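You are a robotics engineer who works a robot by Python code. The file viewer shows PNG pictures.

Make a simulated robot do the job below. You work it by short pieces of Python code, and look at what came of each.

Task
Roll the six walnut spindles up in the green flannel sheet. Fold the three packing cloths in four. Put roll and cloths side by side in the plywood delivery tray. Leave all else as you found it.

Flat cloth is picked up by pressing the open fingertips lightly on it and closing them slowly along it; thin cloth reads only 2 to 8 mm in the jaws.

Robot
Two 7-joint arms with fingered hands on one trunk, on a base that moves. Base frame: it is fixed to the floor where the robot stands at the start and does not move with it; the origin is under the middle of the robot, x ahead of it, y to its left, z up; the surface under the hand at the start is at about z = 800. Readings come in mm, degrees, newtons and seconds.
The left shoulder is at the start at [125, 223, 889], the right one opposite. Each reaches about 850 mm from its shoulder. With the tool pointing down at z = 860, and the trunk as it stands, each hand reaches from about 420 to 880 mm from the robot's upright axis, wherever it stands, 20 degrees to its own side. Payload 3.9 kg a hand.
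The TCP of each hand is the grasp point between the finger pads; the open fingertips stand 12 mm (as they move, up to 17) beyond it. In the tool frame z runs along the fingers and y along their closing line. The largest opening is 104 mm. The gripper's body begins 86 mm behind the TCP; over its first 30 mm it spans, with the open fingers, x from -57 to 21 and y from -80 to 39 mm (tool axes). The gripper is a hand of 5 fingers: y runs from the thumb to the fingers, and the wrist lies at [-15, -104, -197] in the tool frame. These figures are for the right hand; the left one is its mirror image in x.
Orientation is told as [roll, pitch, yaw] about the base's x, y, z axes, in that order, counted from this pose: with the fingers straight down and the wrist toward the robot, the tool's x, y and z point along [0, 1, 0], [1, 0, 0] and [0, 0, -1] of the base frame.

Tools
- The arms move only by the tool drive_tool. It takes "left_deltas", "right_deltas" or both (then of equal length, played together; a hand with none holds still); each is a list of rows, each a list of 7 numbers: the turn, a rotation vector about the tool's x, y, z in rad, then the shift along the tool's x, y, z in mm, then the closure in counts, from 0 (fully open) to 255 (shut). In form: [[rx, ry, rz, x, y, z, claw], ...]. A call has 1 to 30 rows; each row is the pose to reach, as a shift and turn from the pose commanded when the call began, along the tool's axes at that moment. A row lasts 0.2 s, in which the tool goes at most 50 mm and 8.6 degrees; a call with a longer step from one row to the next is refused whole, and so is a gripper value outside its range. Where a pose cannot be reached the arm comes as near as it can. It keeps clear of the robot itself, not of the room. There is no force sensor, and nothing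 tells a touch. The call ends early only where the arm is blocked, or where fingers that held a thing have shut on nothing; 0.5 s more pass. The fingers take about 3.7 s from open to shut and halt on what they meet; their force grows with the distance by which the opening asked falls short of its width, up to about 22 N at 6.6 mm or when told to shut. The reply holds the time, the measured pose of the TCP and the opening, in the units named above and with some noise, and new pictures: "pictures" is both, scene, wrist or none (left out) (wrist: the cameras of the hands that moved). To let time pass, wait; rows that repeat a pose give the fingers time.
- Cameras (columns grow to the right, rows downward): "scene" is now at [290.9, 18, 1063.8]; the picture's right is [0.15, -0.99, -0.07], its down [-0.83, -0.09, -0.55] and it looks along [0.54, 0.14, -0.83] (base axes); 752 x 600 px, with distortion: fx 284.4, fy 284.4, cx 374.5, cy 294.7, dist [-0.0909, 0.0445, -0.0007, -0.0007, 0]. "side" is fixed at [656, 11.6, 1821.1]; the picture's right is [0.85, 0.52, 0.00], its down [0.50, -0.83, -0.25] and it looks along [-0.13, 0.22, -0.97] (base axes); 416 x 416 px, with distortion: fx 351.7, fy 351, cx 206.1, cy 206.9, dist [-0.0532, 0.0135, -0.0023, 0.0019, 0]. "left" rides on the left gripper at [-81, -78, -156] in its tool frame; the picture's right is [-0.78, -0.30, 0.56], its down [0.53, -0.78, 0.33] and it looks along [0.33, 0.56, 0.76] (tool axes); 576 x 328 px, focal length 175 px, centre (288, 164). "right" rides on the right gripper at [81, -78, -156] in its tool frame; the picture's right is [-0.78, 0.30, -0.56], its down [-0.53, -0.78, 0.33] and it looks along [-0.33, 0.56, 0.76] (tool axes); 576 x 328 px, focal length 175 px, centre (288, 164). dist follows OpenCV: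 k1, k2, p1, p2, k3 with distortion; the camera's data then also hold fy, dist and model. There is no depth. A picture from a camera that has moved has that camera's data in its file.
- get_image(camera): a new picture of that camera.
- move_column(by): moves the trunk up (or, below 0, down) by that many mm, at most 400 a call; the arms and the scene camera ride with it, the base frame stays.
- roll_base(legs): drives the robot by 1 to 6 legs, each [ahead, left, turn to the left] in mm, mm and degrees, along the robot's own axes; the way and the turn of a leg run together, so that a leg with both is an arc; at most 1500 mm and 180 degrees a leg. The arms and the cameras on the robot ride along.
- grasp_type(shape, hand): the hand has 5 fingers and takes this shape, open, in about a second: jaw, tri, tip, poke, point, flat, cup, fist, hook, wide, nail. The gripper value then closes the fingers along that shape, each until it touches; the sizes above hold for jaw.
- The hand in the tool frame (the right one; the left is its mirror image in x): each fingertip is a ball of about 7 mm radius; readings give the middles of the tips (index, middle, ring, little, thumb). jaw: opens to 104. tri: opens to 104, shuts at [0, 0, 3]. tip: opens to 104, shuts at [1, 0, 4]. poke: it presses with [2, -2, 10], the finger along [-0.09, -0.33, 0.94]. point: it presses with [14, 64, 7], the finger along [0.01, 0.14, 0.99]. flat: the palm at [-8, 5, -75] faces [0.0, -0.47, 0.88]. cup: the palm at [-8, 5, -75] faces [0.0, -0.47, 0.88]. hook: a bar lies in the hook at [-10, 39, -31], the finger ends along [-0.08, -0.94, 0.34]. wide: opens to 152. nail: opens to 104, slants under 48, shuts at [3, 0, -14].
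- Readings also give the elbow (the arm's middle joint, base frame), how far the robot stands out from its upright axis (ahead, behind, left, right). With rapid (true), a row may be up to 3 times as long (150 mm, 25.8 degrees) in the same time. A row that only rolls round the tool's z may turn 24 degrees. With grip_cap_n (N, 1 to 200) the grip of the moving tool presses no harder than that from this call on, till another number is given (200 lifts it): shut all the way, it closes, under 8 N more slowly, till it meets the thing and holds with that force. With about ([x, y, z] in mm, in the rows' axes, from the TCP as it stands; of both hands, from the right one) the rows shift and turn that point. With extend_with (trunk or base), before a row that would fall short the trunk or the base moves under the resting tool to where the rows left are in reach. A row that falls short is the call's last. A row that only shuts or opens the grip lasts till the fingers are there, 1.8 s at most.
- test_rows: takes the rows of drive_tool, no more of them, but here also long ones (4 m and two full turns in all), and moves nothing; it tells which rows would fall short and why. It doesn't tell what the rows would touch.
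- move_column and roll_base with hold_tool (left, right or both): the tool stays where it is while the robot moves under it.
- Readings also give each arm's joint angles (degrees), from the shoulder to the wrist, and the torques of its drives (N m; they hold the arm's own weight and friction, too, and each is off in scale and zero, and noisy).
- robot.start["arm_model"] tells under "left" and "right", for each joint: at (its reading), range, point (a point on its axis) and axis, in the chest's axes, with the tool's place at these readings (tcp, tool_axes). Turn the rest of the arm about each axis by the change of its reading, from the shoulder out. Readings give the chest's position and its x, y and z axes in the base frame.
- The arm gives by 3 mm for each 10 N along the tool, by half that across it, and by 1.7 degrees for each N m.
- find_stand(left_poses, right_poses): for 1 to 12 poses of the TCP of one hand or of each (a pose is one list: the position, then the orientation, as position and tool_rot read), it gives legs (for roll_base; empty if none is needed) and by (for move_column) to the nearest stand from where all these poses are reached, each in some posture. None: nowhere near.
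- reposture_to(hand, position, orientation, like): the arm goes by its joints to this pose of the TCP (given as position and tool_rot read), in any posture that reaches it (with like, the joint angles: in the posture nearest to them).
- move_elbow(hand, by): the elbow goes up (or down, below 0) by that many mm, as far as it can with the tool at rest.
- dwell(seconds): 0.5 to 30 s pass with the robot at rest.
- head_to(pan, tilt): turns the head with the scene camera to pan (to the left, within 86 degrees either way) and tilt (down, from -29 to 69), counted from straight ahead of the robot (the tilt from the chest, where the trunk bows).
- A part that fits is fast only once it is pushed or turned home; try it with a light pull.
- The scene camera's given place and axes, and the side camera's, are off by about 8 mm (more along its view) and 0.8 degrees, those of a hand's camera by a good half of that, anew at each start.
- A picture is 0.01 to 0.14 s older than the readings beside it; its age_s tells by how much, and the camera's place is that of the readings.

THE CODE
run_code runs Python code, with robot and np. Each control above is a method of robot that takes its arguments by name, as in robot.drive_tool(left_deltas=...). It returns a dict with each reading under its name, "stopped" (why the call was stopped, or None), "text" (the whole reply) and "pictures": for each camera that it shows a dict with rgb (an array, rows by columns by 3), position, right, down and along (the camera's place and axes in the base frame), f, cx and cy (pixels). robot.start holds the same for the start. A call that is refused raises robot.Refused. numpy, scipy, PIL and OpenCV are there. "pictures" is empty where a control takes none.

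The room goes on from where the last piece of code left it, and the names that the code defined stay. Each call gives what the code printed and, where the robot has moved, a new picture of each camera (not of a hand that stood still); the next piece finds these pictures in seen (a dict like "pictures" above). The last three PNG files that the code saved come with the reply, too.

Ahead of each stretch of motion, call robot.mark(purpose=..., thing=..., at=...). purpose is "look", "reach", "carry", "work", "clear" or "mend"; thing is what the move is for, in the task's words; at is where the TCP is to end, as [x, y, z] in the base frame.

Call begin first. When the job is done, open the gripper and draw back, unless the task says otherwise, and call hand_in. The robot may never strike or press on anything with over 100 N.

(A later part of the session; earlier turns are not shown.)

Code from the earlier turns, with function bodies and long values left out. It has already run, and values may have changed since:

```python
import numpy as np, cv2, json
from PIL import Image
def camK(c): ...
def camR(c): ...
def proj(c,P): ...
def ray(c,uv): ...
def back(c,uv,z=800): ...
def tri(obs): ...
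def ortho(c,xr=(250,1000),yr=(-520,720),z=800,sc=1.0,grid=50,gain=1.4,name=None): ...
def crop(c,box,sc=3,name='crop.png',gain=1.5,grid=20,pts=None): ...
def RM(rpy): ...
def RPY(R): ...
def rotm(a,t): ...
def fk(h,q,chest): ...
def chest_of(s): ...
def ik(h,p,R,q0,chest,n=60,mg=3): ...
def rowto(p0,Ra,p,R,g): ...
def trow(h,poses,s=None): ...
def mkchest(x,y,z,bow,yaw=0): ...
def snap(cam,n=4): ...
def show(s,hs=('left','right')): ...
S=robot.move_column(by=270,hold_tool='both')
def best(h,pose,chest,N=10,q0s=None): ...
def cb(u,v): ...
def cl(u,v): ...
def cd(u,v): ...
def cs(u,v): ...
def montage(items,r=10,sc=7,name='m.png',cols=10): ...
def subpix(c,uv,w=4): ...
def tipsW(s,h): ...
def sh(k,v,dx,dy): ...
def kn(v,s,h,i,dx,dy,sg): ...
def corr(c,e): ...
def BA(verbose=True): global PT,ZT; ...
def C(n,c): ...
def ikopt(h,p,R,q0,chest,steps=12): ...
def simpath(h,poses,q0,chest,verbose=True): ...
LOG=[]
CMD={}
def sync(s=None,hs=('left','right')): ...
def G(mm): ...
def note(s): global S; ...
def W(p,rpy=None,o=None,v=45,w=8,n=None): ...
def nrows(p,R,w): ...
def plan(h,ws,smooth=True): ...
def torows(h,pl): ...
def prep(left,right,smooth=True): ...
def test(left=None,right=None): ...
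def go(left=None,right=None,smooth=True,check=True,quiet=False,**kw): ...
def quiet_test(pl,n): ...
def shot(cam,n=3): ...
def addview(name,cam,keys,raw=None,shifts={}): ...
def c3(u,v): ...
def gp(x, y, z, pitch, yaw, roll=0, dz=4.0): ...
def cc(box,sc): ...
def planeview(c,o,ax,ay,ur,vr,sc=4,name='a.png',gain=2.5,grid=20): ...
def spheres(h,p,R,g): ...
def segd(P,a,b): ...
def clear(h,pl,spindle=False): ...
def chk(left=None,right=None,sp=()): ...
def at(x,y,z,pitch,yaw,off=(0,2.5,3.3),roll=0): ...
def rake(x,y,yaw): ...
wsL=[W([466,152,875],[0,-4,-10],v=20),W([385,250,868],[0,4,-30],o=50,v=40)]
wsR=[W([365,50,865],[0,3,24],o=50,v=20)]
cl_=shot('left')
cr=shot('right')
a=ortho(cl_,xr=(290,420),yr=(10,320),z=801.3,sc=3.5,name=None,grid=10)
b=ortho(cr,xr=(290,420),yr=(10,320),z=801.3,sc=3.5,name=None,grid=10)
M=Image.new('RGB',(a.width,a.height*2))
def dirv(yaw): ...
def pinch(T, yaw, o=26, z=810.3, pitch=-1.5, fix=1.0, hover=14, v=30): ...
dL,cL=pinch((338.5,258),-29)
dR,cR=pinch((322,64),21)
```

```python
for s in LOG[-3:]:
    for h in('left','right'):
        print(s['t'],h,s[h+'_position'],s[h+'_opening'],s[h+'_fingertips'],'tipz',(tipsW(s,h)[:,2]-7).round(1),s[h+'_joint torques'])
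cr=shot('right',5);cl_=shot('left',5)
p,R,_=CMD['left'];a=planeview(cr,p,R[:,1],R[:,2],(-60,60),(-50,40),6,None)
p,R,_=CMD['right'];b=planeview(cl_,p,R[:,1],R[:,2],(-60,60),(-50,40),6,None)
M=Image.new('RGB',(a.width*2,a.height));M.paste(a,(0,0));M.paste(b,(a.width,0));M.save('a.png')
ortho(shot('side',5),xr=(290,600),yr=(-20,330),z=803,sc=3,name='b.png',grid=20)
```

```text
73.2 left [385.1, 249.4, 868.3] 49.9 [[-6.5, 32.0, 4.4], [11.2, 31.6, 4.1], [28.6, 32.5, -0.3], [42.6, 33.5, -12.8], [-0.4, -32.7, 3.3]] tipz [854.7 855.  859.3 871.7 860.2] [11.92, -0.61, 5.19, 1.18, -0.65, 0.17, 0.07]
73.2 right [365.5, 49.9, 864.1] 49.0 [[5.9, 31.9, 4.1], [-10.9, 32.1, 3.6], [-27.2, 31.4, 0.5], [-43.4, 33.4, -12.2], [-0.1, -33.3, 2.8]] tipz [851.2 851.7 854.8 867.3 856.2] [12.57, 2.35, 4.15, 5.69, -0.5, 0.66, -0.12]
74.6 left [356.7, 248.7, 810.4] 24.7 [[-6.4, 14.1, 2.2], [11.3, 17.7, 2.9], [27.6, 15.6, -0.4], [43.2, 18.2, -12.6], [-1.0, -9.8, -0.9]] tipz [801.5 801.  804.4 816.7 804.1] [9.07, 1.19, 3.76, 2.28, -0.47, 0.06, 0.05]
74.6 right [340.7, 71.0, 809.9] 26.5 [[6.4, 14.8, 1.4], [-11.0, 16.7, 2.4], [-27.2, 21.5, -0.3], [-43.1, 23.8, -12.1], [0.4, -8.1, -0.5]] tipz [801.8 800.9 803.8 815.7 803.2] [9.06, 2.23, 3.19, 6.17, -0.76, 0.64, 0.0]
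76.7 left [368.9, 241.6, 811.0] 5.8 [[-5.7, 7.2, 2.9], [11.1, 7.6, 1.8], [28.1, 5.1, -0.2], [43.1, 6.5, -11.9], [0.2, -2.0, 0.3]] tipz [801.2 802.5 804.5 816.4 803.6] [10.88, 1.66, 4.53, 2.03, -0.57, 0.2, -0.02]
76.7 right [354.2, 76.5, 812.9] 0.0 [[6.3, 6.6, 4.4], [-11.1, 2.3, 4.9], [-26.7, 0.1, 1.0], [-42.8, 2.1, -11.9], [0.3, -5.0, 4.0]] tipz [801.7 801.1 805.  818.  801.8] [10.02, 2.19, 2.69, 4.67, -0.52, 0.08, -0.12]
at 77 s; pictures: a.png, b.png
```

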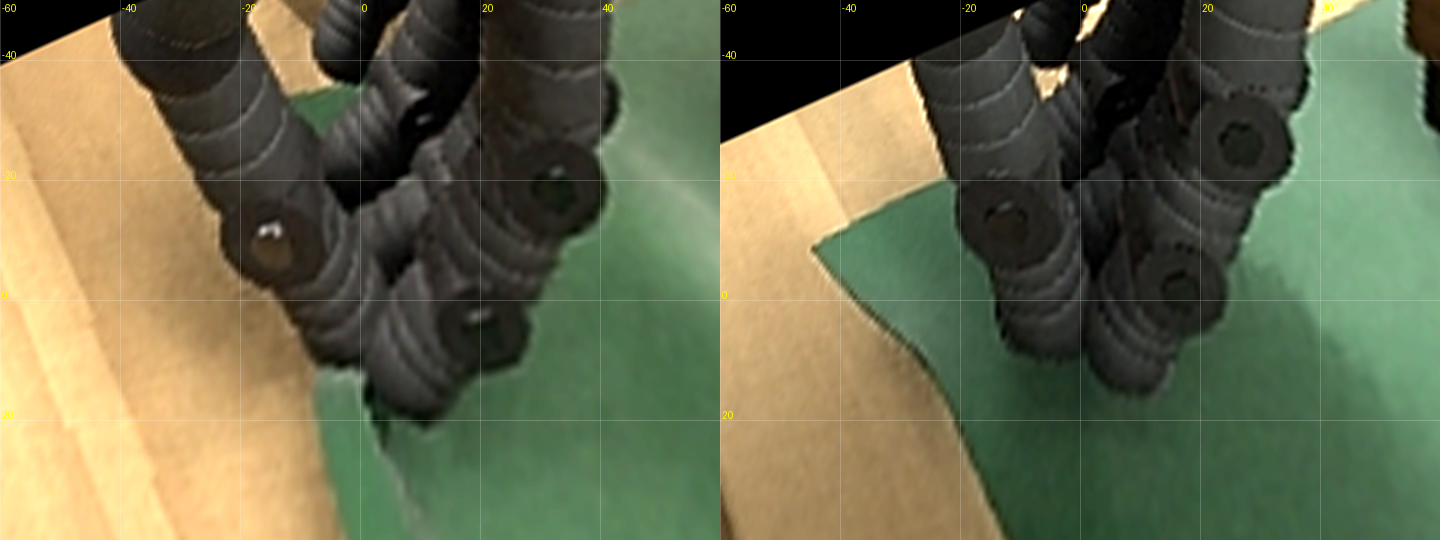

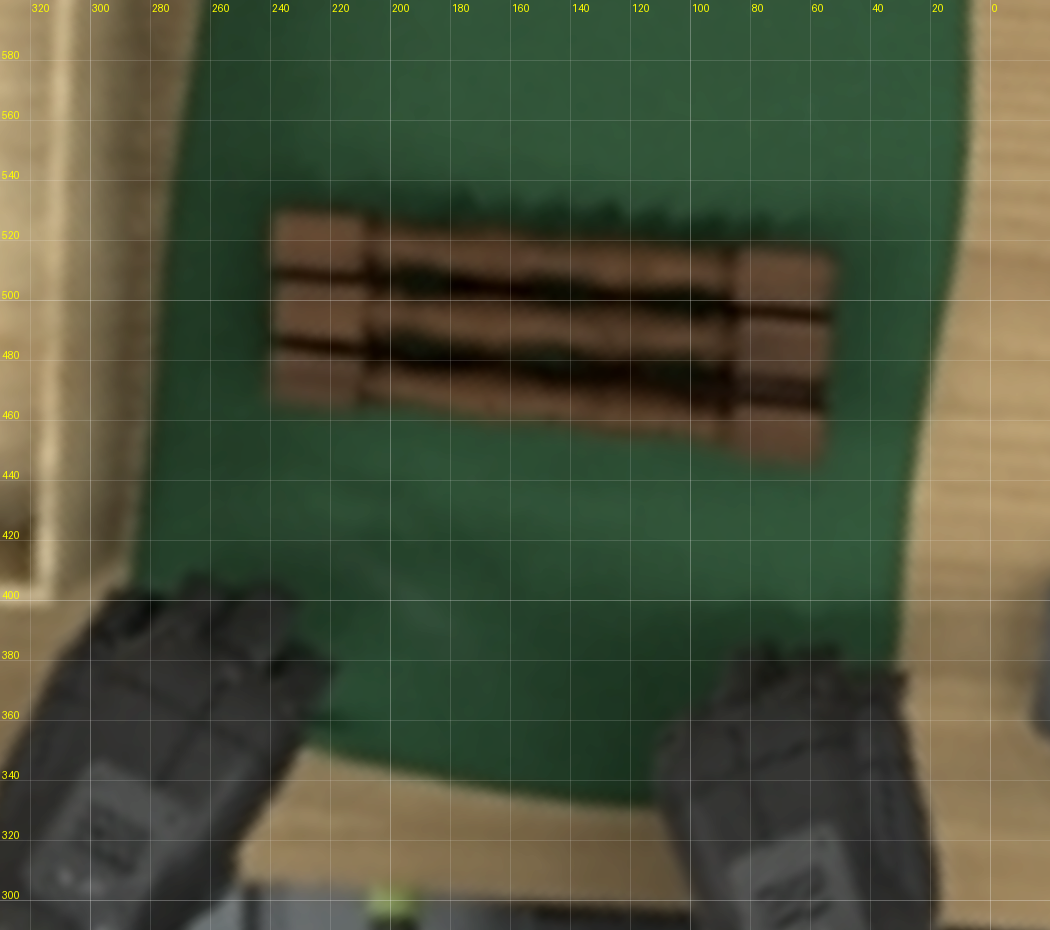

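```python
f=cc((100,0),4)
print(back(cr,[f(711,998),f(668,885),f(600,800),f(500,680),f(400,500),f(335,340)],802).round(1))
e=back(cr,[f(668,885)],802)[0]
dR,cR=pinch((e[0]+1,e[1]-2),21,o=48,z=811.0,pitch=0.5,fix=0.75,hover=11,v=12)
ws=[W(CMD['right'][0]+[0,0,12],o=10,n=2)]+[dict(dR[0],n=7)]+dR[1:]
print(dR[1]['p'],cR[-1]['p'])
robot.mark(purpose='mend',thing='near edge of the flannel sheet',at=list(cR[-1]['p']))
go(right=ws,grip_cap_n=12);print(S['right_fingertips'],(tipsW(S,'right')[:,2]-7).round(1))
go(right=cR,smooth=False);print(S['right_fingertips'],(tipsW(S,'right')[:,2]-7).round(1))
cr=shot('right',4);cl_=shot('left',4)
crop(cr,(100,0,400,280),4,'b.png',gain=2.5)
p,R,_=CMD['right'];planeview(cl_,p,R[:,1],R[:,2],(-60,60),(-50,40),6,'a.png')
```

```text
[[316.3  44.1 802. ]
 [326.8  71.3 802. ]
 [327.7  99.  802. ]
 [328.1 137.4 802. ]
 [338.6 187.4 802. ]
 [353.4 231.4 802. ]]
[357.22067262  80.5811085  811.        ] [369.12382306  85.15029985 811.        ]
right t 79.2 [357.2, 80.9, 812.0] err [-0.   0.3  1. ] [-0.2, 0.0, 21.1] open 46.8 q [28, 34, -73, 134, 4, -86, 59] tq [9.58, 1.63, 2.7, 5.43, -0.64, 0.47, -0.05]
[[5.8, 31.0, 3.5], [-10.7, 31.5, 4.5], [-27.8, 31.8, 0.1], [-43.4, 34.9, -12.0], [-0.2, -32.5, 3.6]] [801.5 800.5 805.  817.2 801.4]
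right t 82.1 [368.8, 85.5, 811.0] err [-0.3  0.3  0. ] [-0.2, 0.0, 21.1] open 11.0 q [29, 33, -72, 132, 5, -86, 59] tq [10.75, 1.23, 3.34, 5.87, -0.62, 0.36, -0.09]
[[4.6, 10.4, 2.9], [-11.1, 11.8, 3.6], [-27.5, 8.5, 0.3], [-42.9, 10.3, -12.1], [1.0, -3.2, 0.6]] [801.1 800.4 803.8 816.2 803.4]
at 82 s; pictures: scene, right, side, b.png, a.png
```

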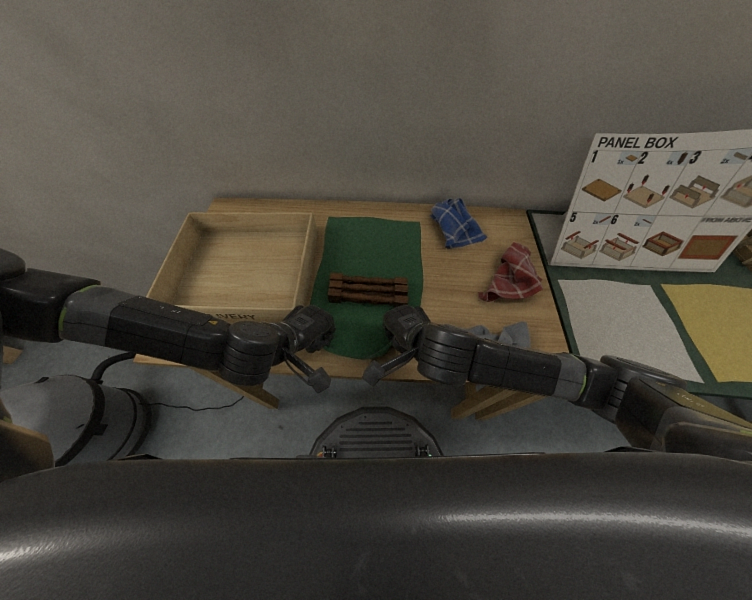

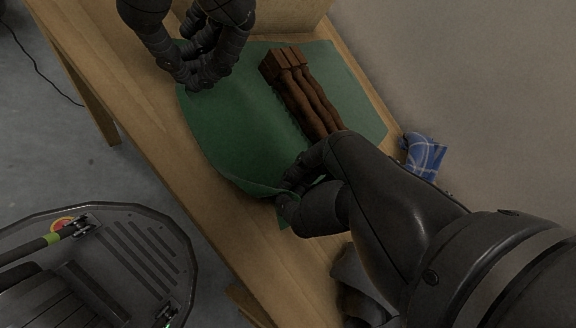

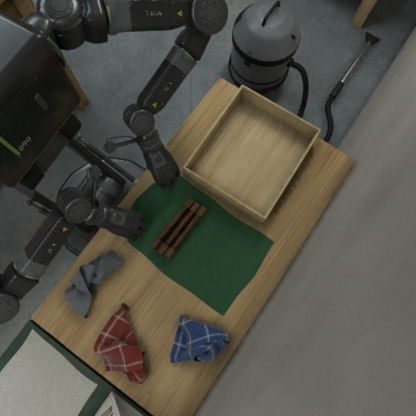

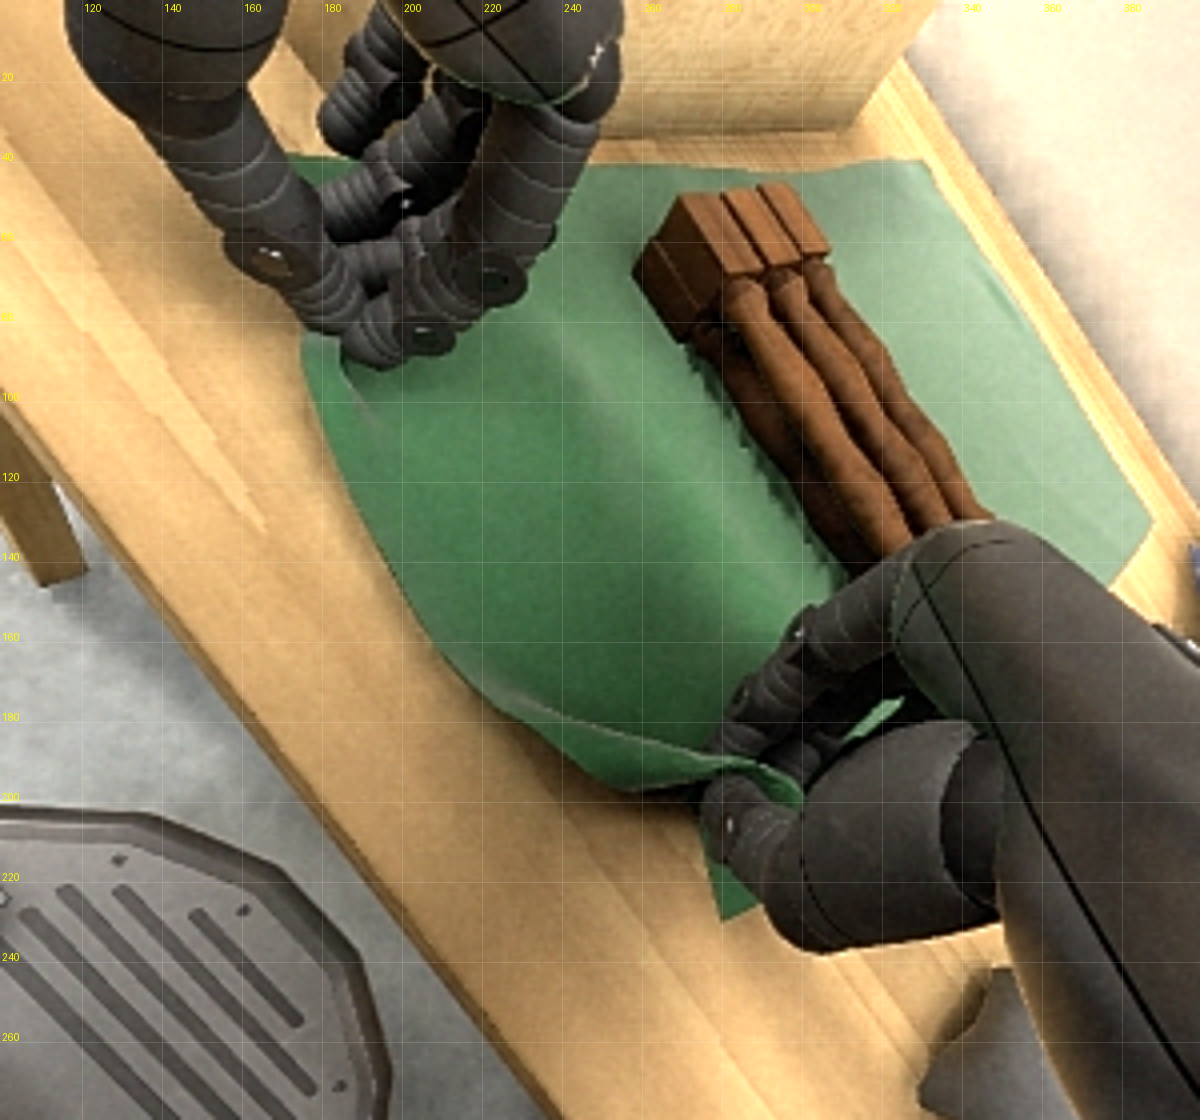

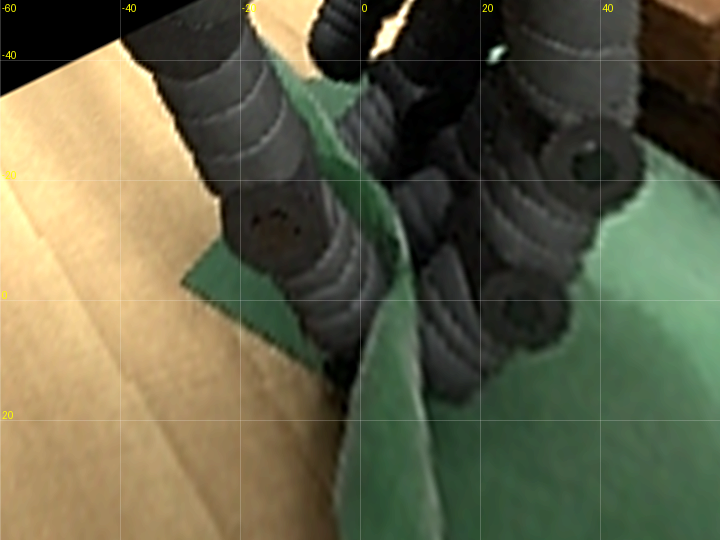

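```python
U=dirv(-4.5)
def arcp(O,u,z,pitch,yaw): return at(O[0]+U[0]*u,O[1]+U[1]*u,z,pitch,yaw,(0,3,3.5))
OL=np.array([466.,232]);OR=np.array([455.,80])
wsL=[W(*arcp(OL,-94,822,0,-29),n=2),W(*arcp(OL,-80,852,5,-29),n=3)]
wsR=[W(*arcp(OR,-80,820,1,21),n=2),W(*arcp(OR,-66,845,5,21),n=3)]
if chk(wsL,wsR):
    robot.mark(purpose='work',thing='flannel sheet over the spindles',at=list(wsL[-1]['p']))
    go(wsL,wsR)
    crop(shot('right'),(100,0,400,280),4,'a.png',gain=2.5);crop(shot('left'),(176,0,476,280),4,'b.png',gain=2.5)
```

```text
left {'tray': (10.4, 5), 'wall': (379.9, 5), 'table': (2.5, 1)}
right {'tray': (179.4, 5), 'wall': (369.1, 5), 'table': (2.4, 1)}
hands (-5, 5)
5 rows: every row is in reach
STOPPED stopped in row 5 (left hand): the held thing left the tool; the commanded pose is now the measured one
t: 83.5
left_position: [384.7, 240.1, 855.3]
left_tool_rot: [0.0, 5.1, -29.2]
left_opening: 0.0
left_shape: jaw
left_fingertips: [[-5.9, 5.7, 4.0], [10.9, 1.3, 3.9], [28.1, 3.9, 0.4], [42.3, 5.2, -12.1], [-0.7, -3.3, 2.0]]
left_joint angles: [88.0, 46.2, -120.6, 136.6, 29.3, -60.7, 81.1]
left_joint torques: [12.25, -0.09, 5.46, 1.3, -0.59, 0.12, 0.01]
left_elbow: [326.0, 576.0, 1175.0]
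right_position: [386.8, 83.9, 848.4]
right_tool_rot: [-0.4, 4.9, 21.0]
right_opening: 10.1
right_shape: jaw
right_fingertips: [[5.8, 10.1, 3.2], [-9.6, 9.7, 2.8], [-27.5, 8.5, 0.3], [-42.9, 9.0, -12.1], [1.1, -4.3, 0.1]]
right_joint angles: [36.0, 30.5, -67.4, 131.6, 18.5, -93.6, 56.1]
right_joint torques: [13.95, 0.37, 4.03, 5.67, -0.63, 0.32, -0.09]
right_elbow: [262.0, -246.0, 963.0]
left joints allow a turn about the tool's z of: [40.0, -100.0]
right joints allow a turn about the tool's z of: [30.0, -250.0]
trunk travel left (down, up): [-313.0, 78.0]
robot x, y, heading: [73.7, 125.0, -0.0]
stands out: [370.0, 360.0, 520.0, 440.0]
chest position: [49.8, 128.2, 1199.0]
chest axes: [[0.9997, 0.0015, -0.0241], [-0.0015, 1.0, -0.0005], [0.0241, 0.0005, 0.9997]]
head pan, tilt: [0.0, 58.0]
stopped in row 5 (left hand): the held thing left the tool; the commanded pose is now the measured one
at 84 s; pictures: scene, right, left, side, a.png, b.png
```

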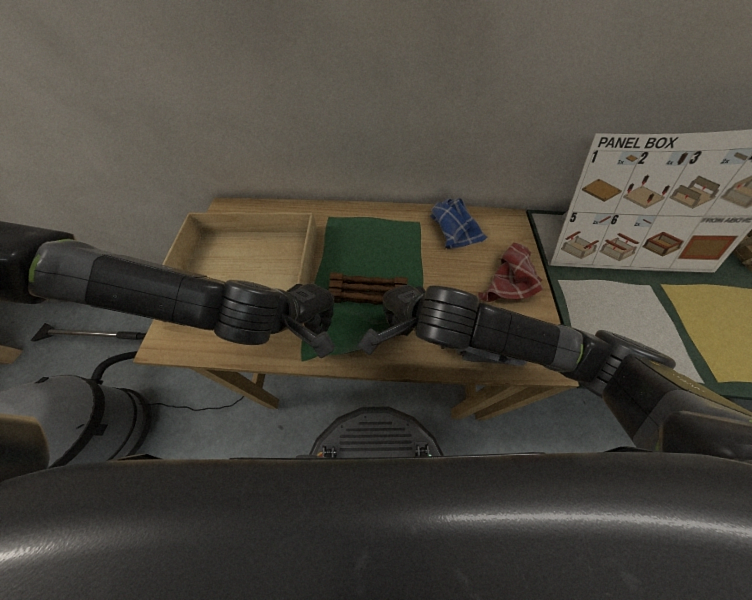

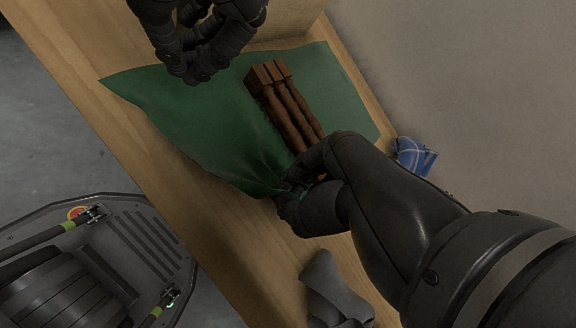

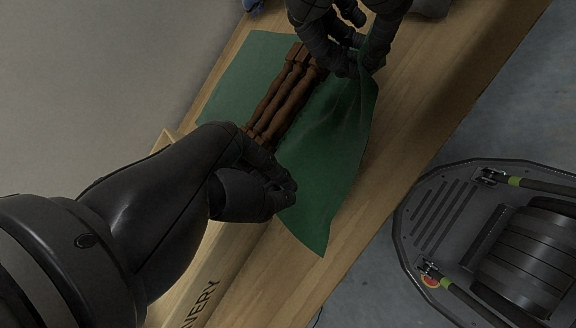

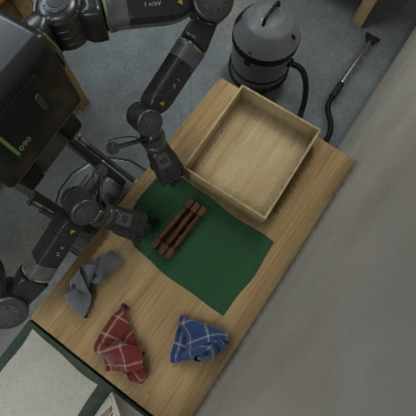

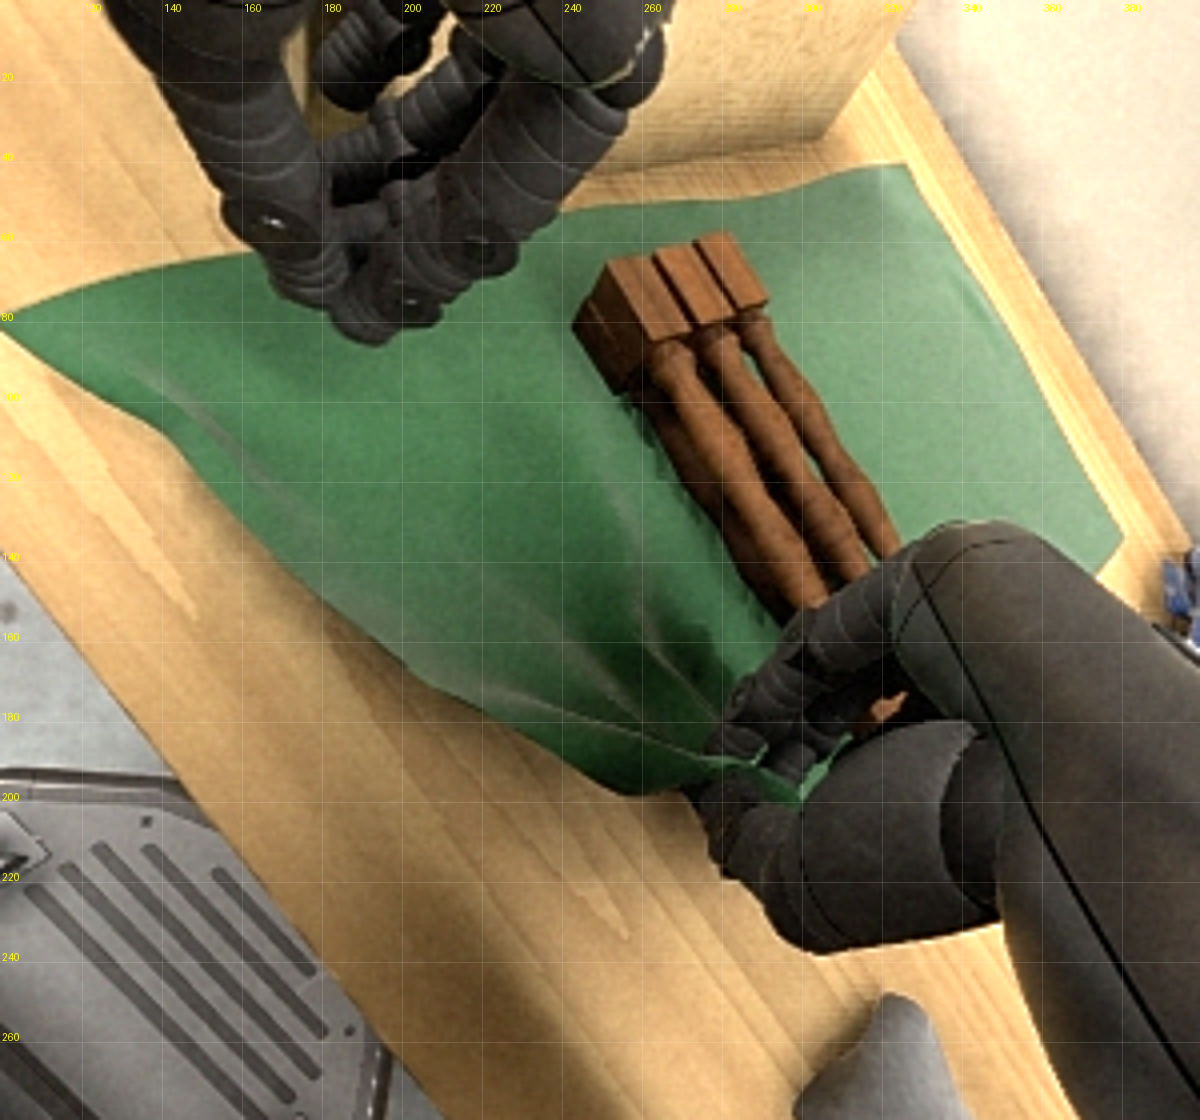

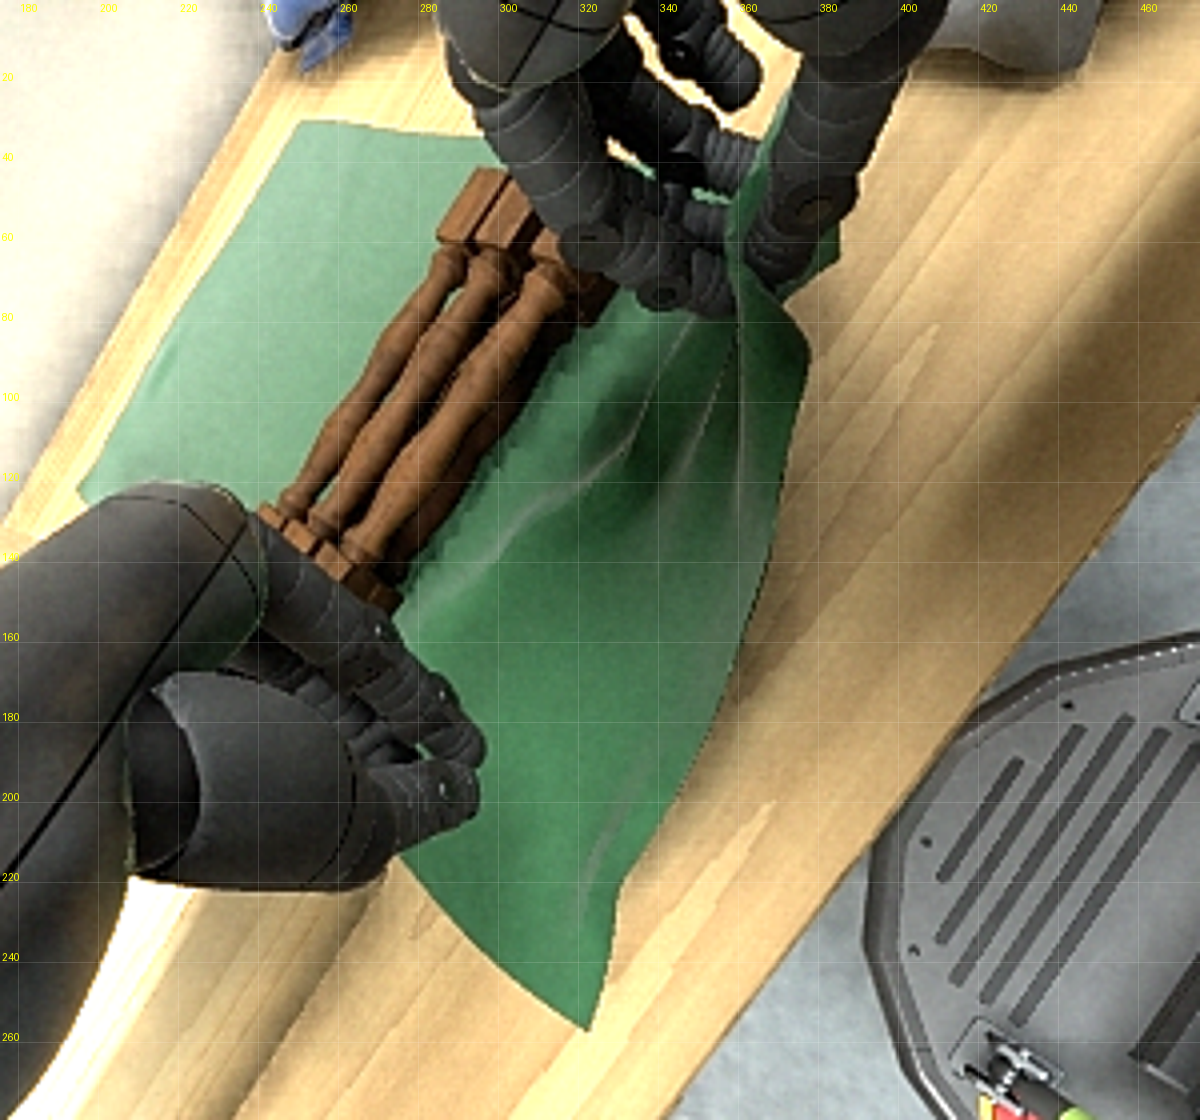

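```python
cl_=shot('left');f=cc((176,0),4)
print(back(cl_,[f(588,1030),f(622,885),f(700,760),f(400,860)],802).round(1))
e=back(cl_,[f(622,885)],802)[0]
sync()
dL,cL=pinch((e[0]+2,e[1]+10),-31,o=48,z=811.0,pitch=0.5,fix=0.7,hover=12,v=12)
dL[0]['n']=8
print(dL[1]['p'],cL[-1]['p'])
chk(dL+cL)
ortho(cl_,xr=(290,480),yr=(100,320),z=801.3,sc=4,name='a.png',grid=10)
```

```text
[[333.7 282.9 802. ]
 [346.7 244.3 802. ]
 [346.8 202.  802. ]
 [414.4 285.1 802. ]]
[375.73786153 238.09626031 811.        ] [384.480968   232.84287194 811.        ]
left {'tray': (11.0, 1), 'wall': (379.1, 8), 'table': (-1.0, 10)}
hands (-4, 1)
22 rows: every row is in reach
at 84 s; pictures: scene, side, a.png
```

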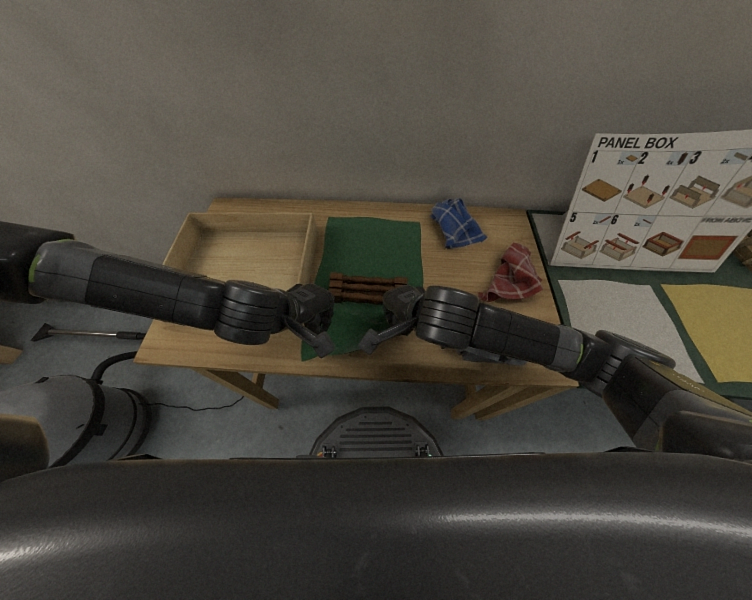

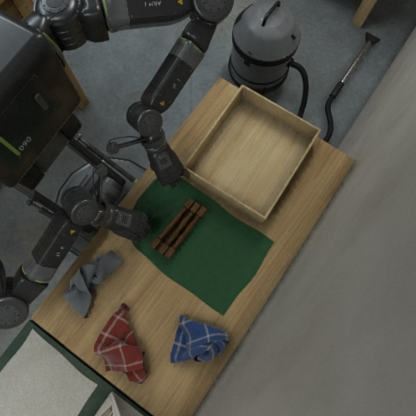

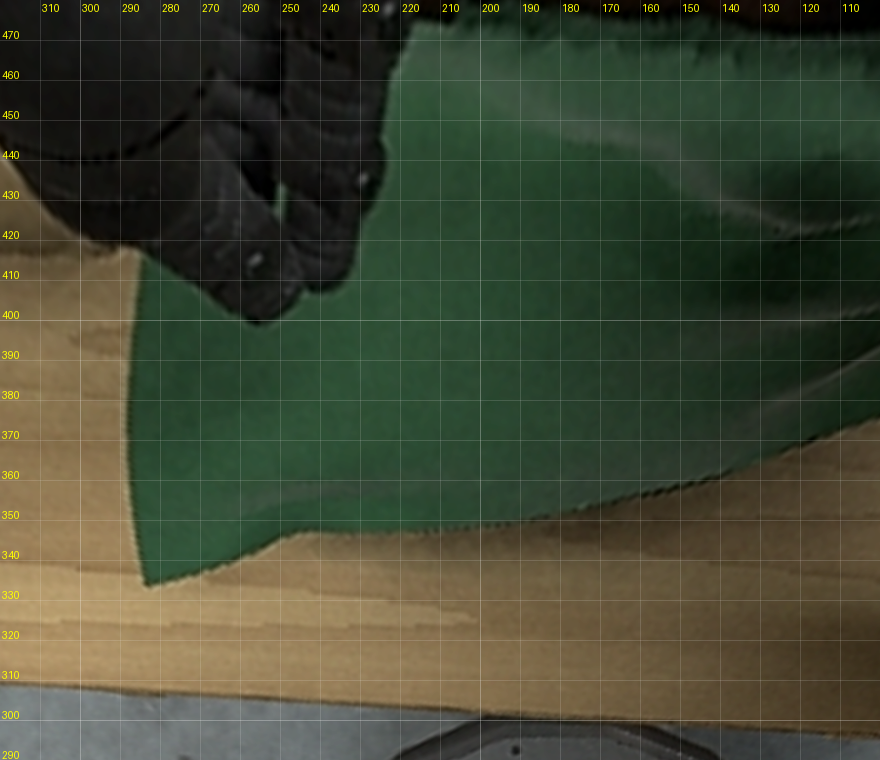

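```python
dL,cL=pinch((343.5,261),-33,o=46,z=811.0,pitch=0.5,fix=0.7,hover=12,v=12);dL[0]['n']=8
robot.mark(purpose='mend',thing='near edge of the flannel sheet',at=list(cL[-1]['p']))
go(left=dL,grip_cap_n=12);print(S['left_fingertips'])
go(left=cL,smooth=False);print(S['left_fingertips'])
crop(shot('right'),(100,0,400,280),4,'a.png',gain=2.5);crop(shot('left'),(176,0,476,280),4,'b.png',gain=2.5)
```

```text
left t 86.6 [369.3, 244.1, 812.6] err [ 0.2 -0.3  1.6] [0.1, 0.3, -33.1] open 43.6 q [78, 49, -123, 135, 11, -57, 82] tq [9.44, 1.49, 4.04, 2.18, -0.44, 0.28, 0.08]
[[-5.8, 30.3, 4.1], [10.8, 28.8, 3.4], [28.2, 29.7, -0.6], [43.3, 32.4, -12.0], [0.3, -30.5, 2.1]]
left t 89.8 [376.8, 238.6, 811.8] err [-0.5 -0.5  0.8] [0.1, 0.4, -33.0] open 8.8 q [79, 48, -123, 134, 12, -57, 83] tq [10.78, 0.9, 4.54, 2.19, -0.45, 0.15, 0.05]
[[-6.2, 11.0, 2.5], [11.2, 9.3, 3.5], [27.7, 7.1, -0.2], [42.7, 9.0, -11.6], [-0.8, -1.3, 0.3]]
at 90 s; pictures: scene, left, side, a.png, b.png
```

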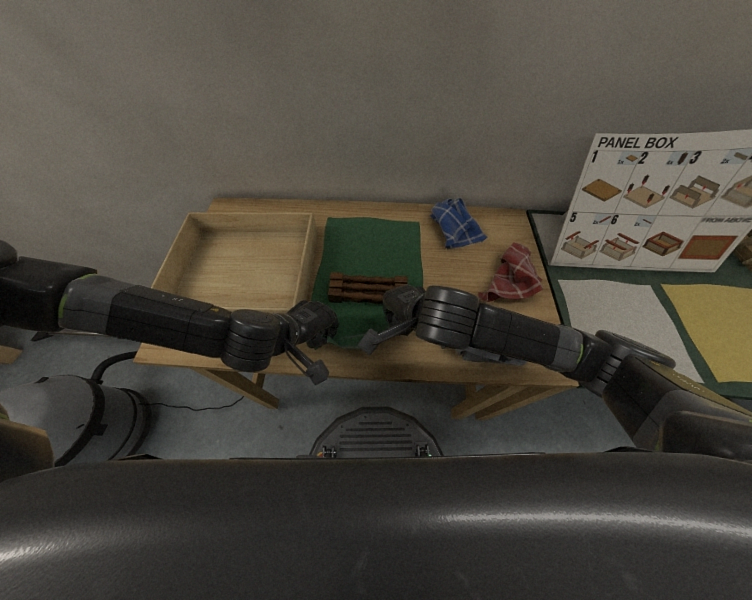

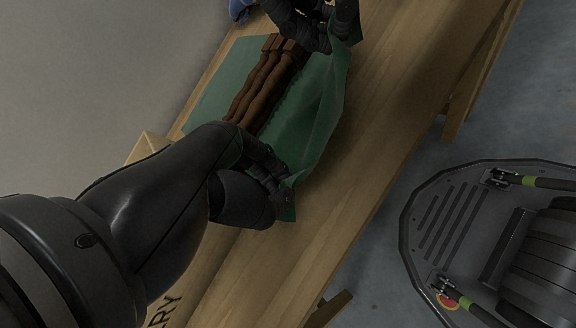

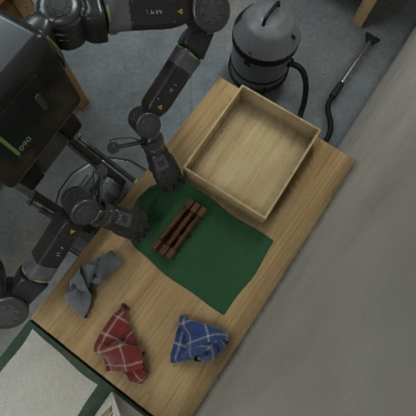

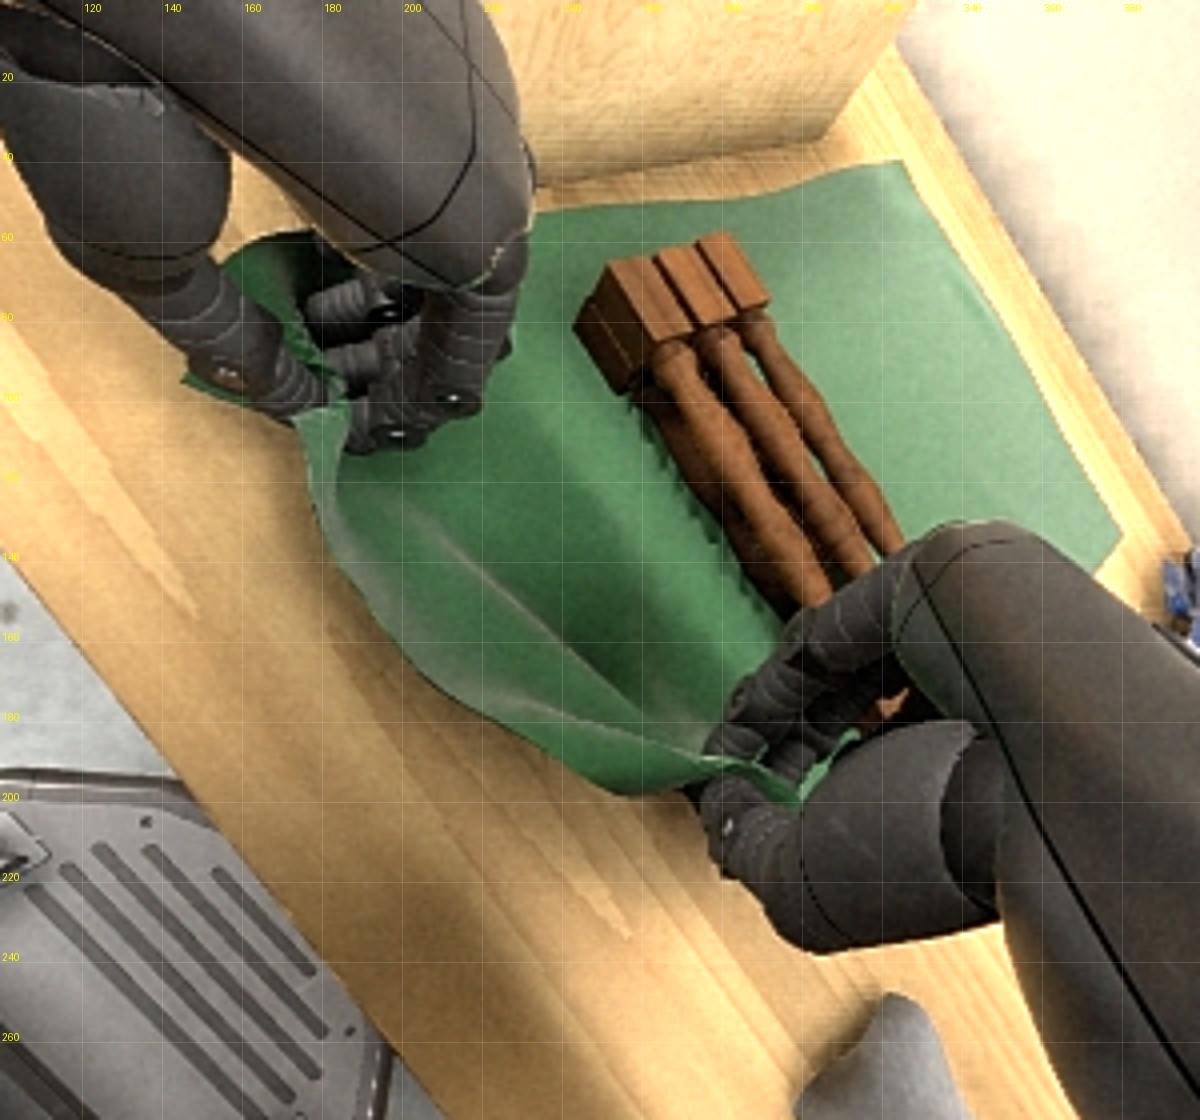

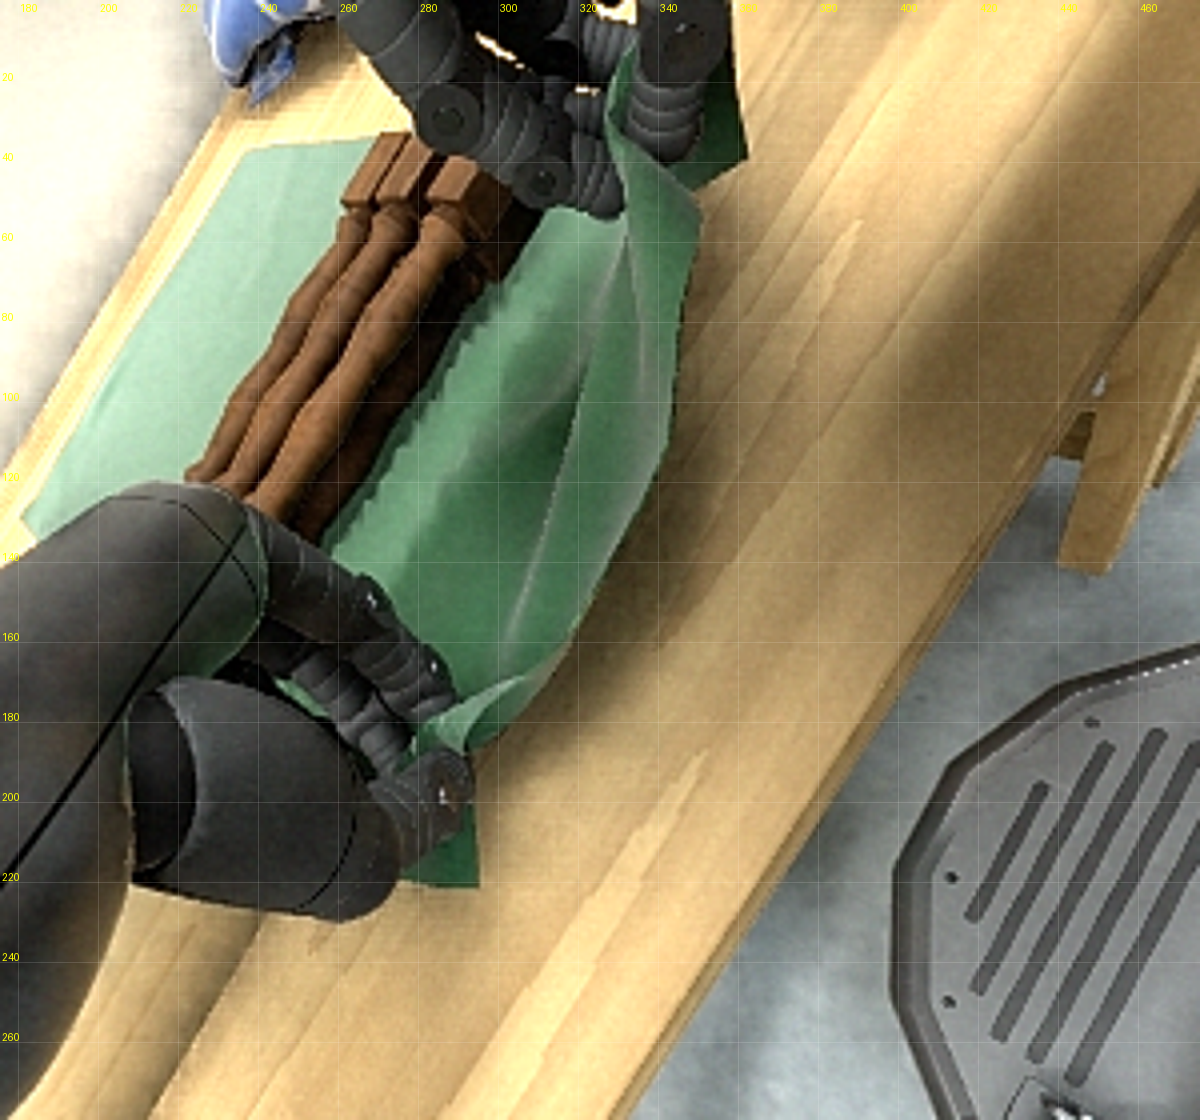

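```python
sync(S,['right'])
wsL=[W(*arcp(OL,-83,820,1,-33),n=2),W(*arcp(OL,-68,848,5,-33),n=2),W(*arcp(OL,-38,876,10,-33),n=2),W(*arcp(OL,0,888,16,-33),n=2),W(*arcp(OL,30,880,22,-33),n=2)]
wsR=[W(*arcp(OR,-66,846,5,23),n=2),W(*arcp(OR,-62,851,6,25),n=2),W(*arcp(OR,-38,876,10,25),n=2),W(*arcp(OR,0,888,16,25),n=2),W(*arcp(OR,30,880,22,25),n=2)]
if chk(wsL,wsR):
    robot.mark(purpose='work',thing='flannel sheet over the spindles',at=list(wsL[-1]['p']))
    go(wsL,wsR)
    crop(shot('right'),(100,0,400,328),3.5,'a.png',gain=2.5);crop(shot('left'),(176,0,476,328),3.5,'b.png',gain=2.5)
```

```text
left {'tray': (11.4, 3), 'wall': (249.8, 10), 'table': (2.4, 1)}
right {'tray': (177.8, 4), 'wall': (252.6, 10), 'table': (36.5, 1)}
hands (-47, 10)
10 rows: every row is in reach
left t 92.5 [494.1, 229.3, 884.6] err [-0.6 -1.1  0.2] [0.1, 21.9, -33.0] open 6.8 q [102, 31, -120, 105, 80, -53, 45] tq [16.6, 0.04, 6.34, -1.02, -0.34, 0.41, 0.1]
right t 92.5 [483.7, 76.5, 884.5] err [ 0.1 -0.5  0.1] [0.3, 21.9, 25.2] open 9.9 q [52, 22, -58, 105, 47, -99, 38] tq [19.99, -0.48, 4.89, 3.45, -0.39, 0.49, -0.12]
at 92 s; pictures: scene, right, left, side, a.png, b.png
```

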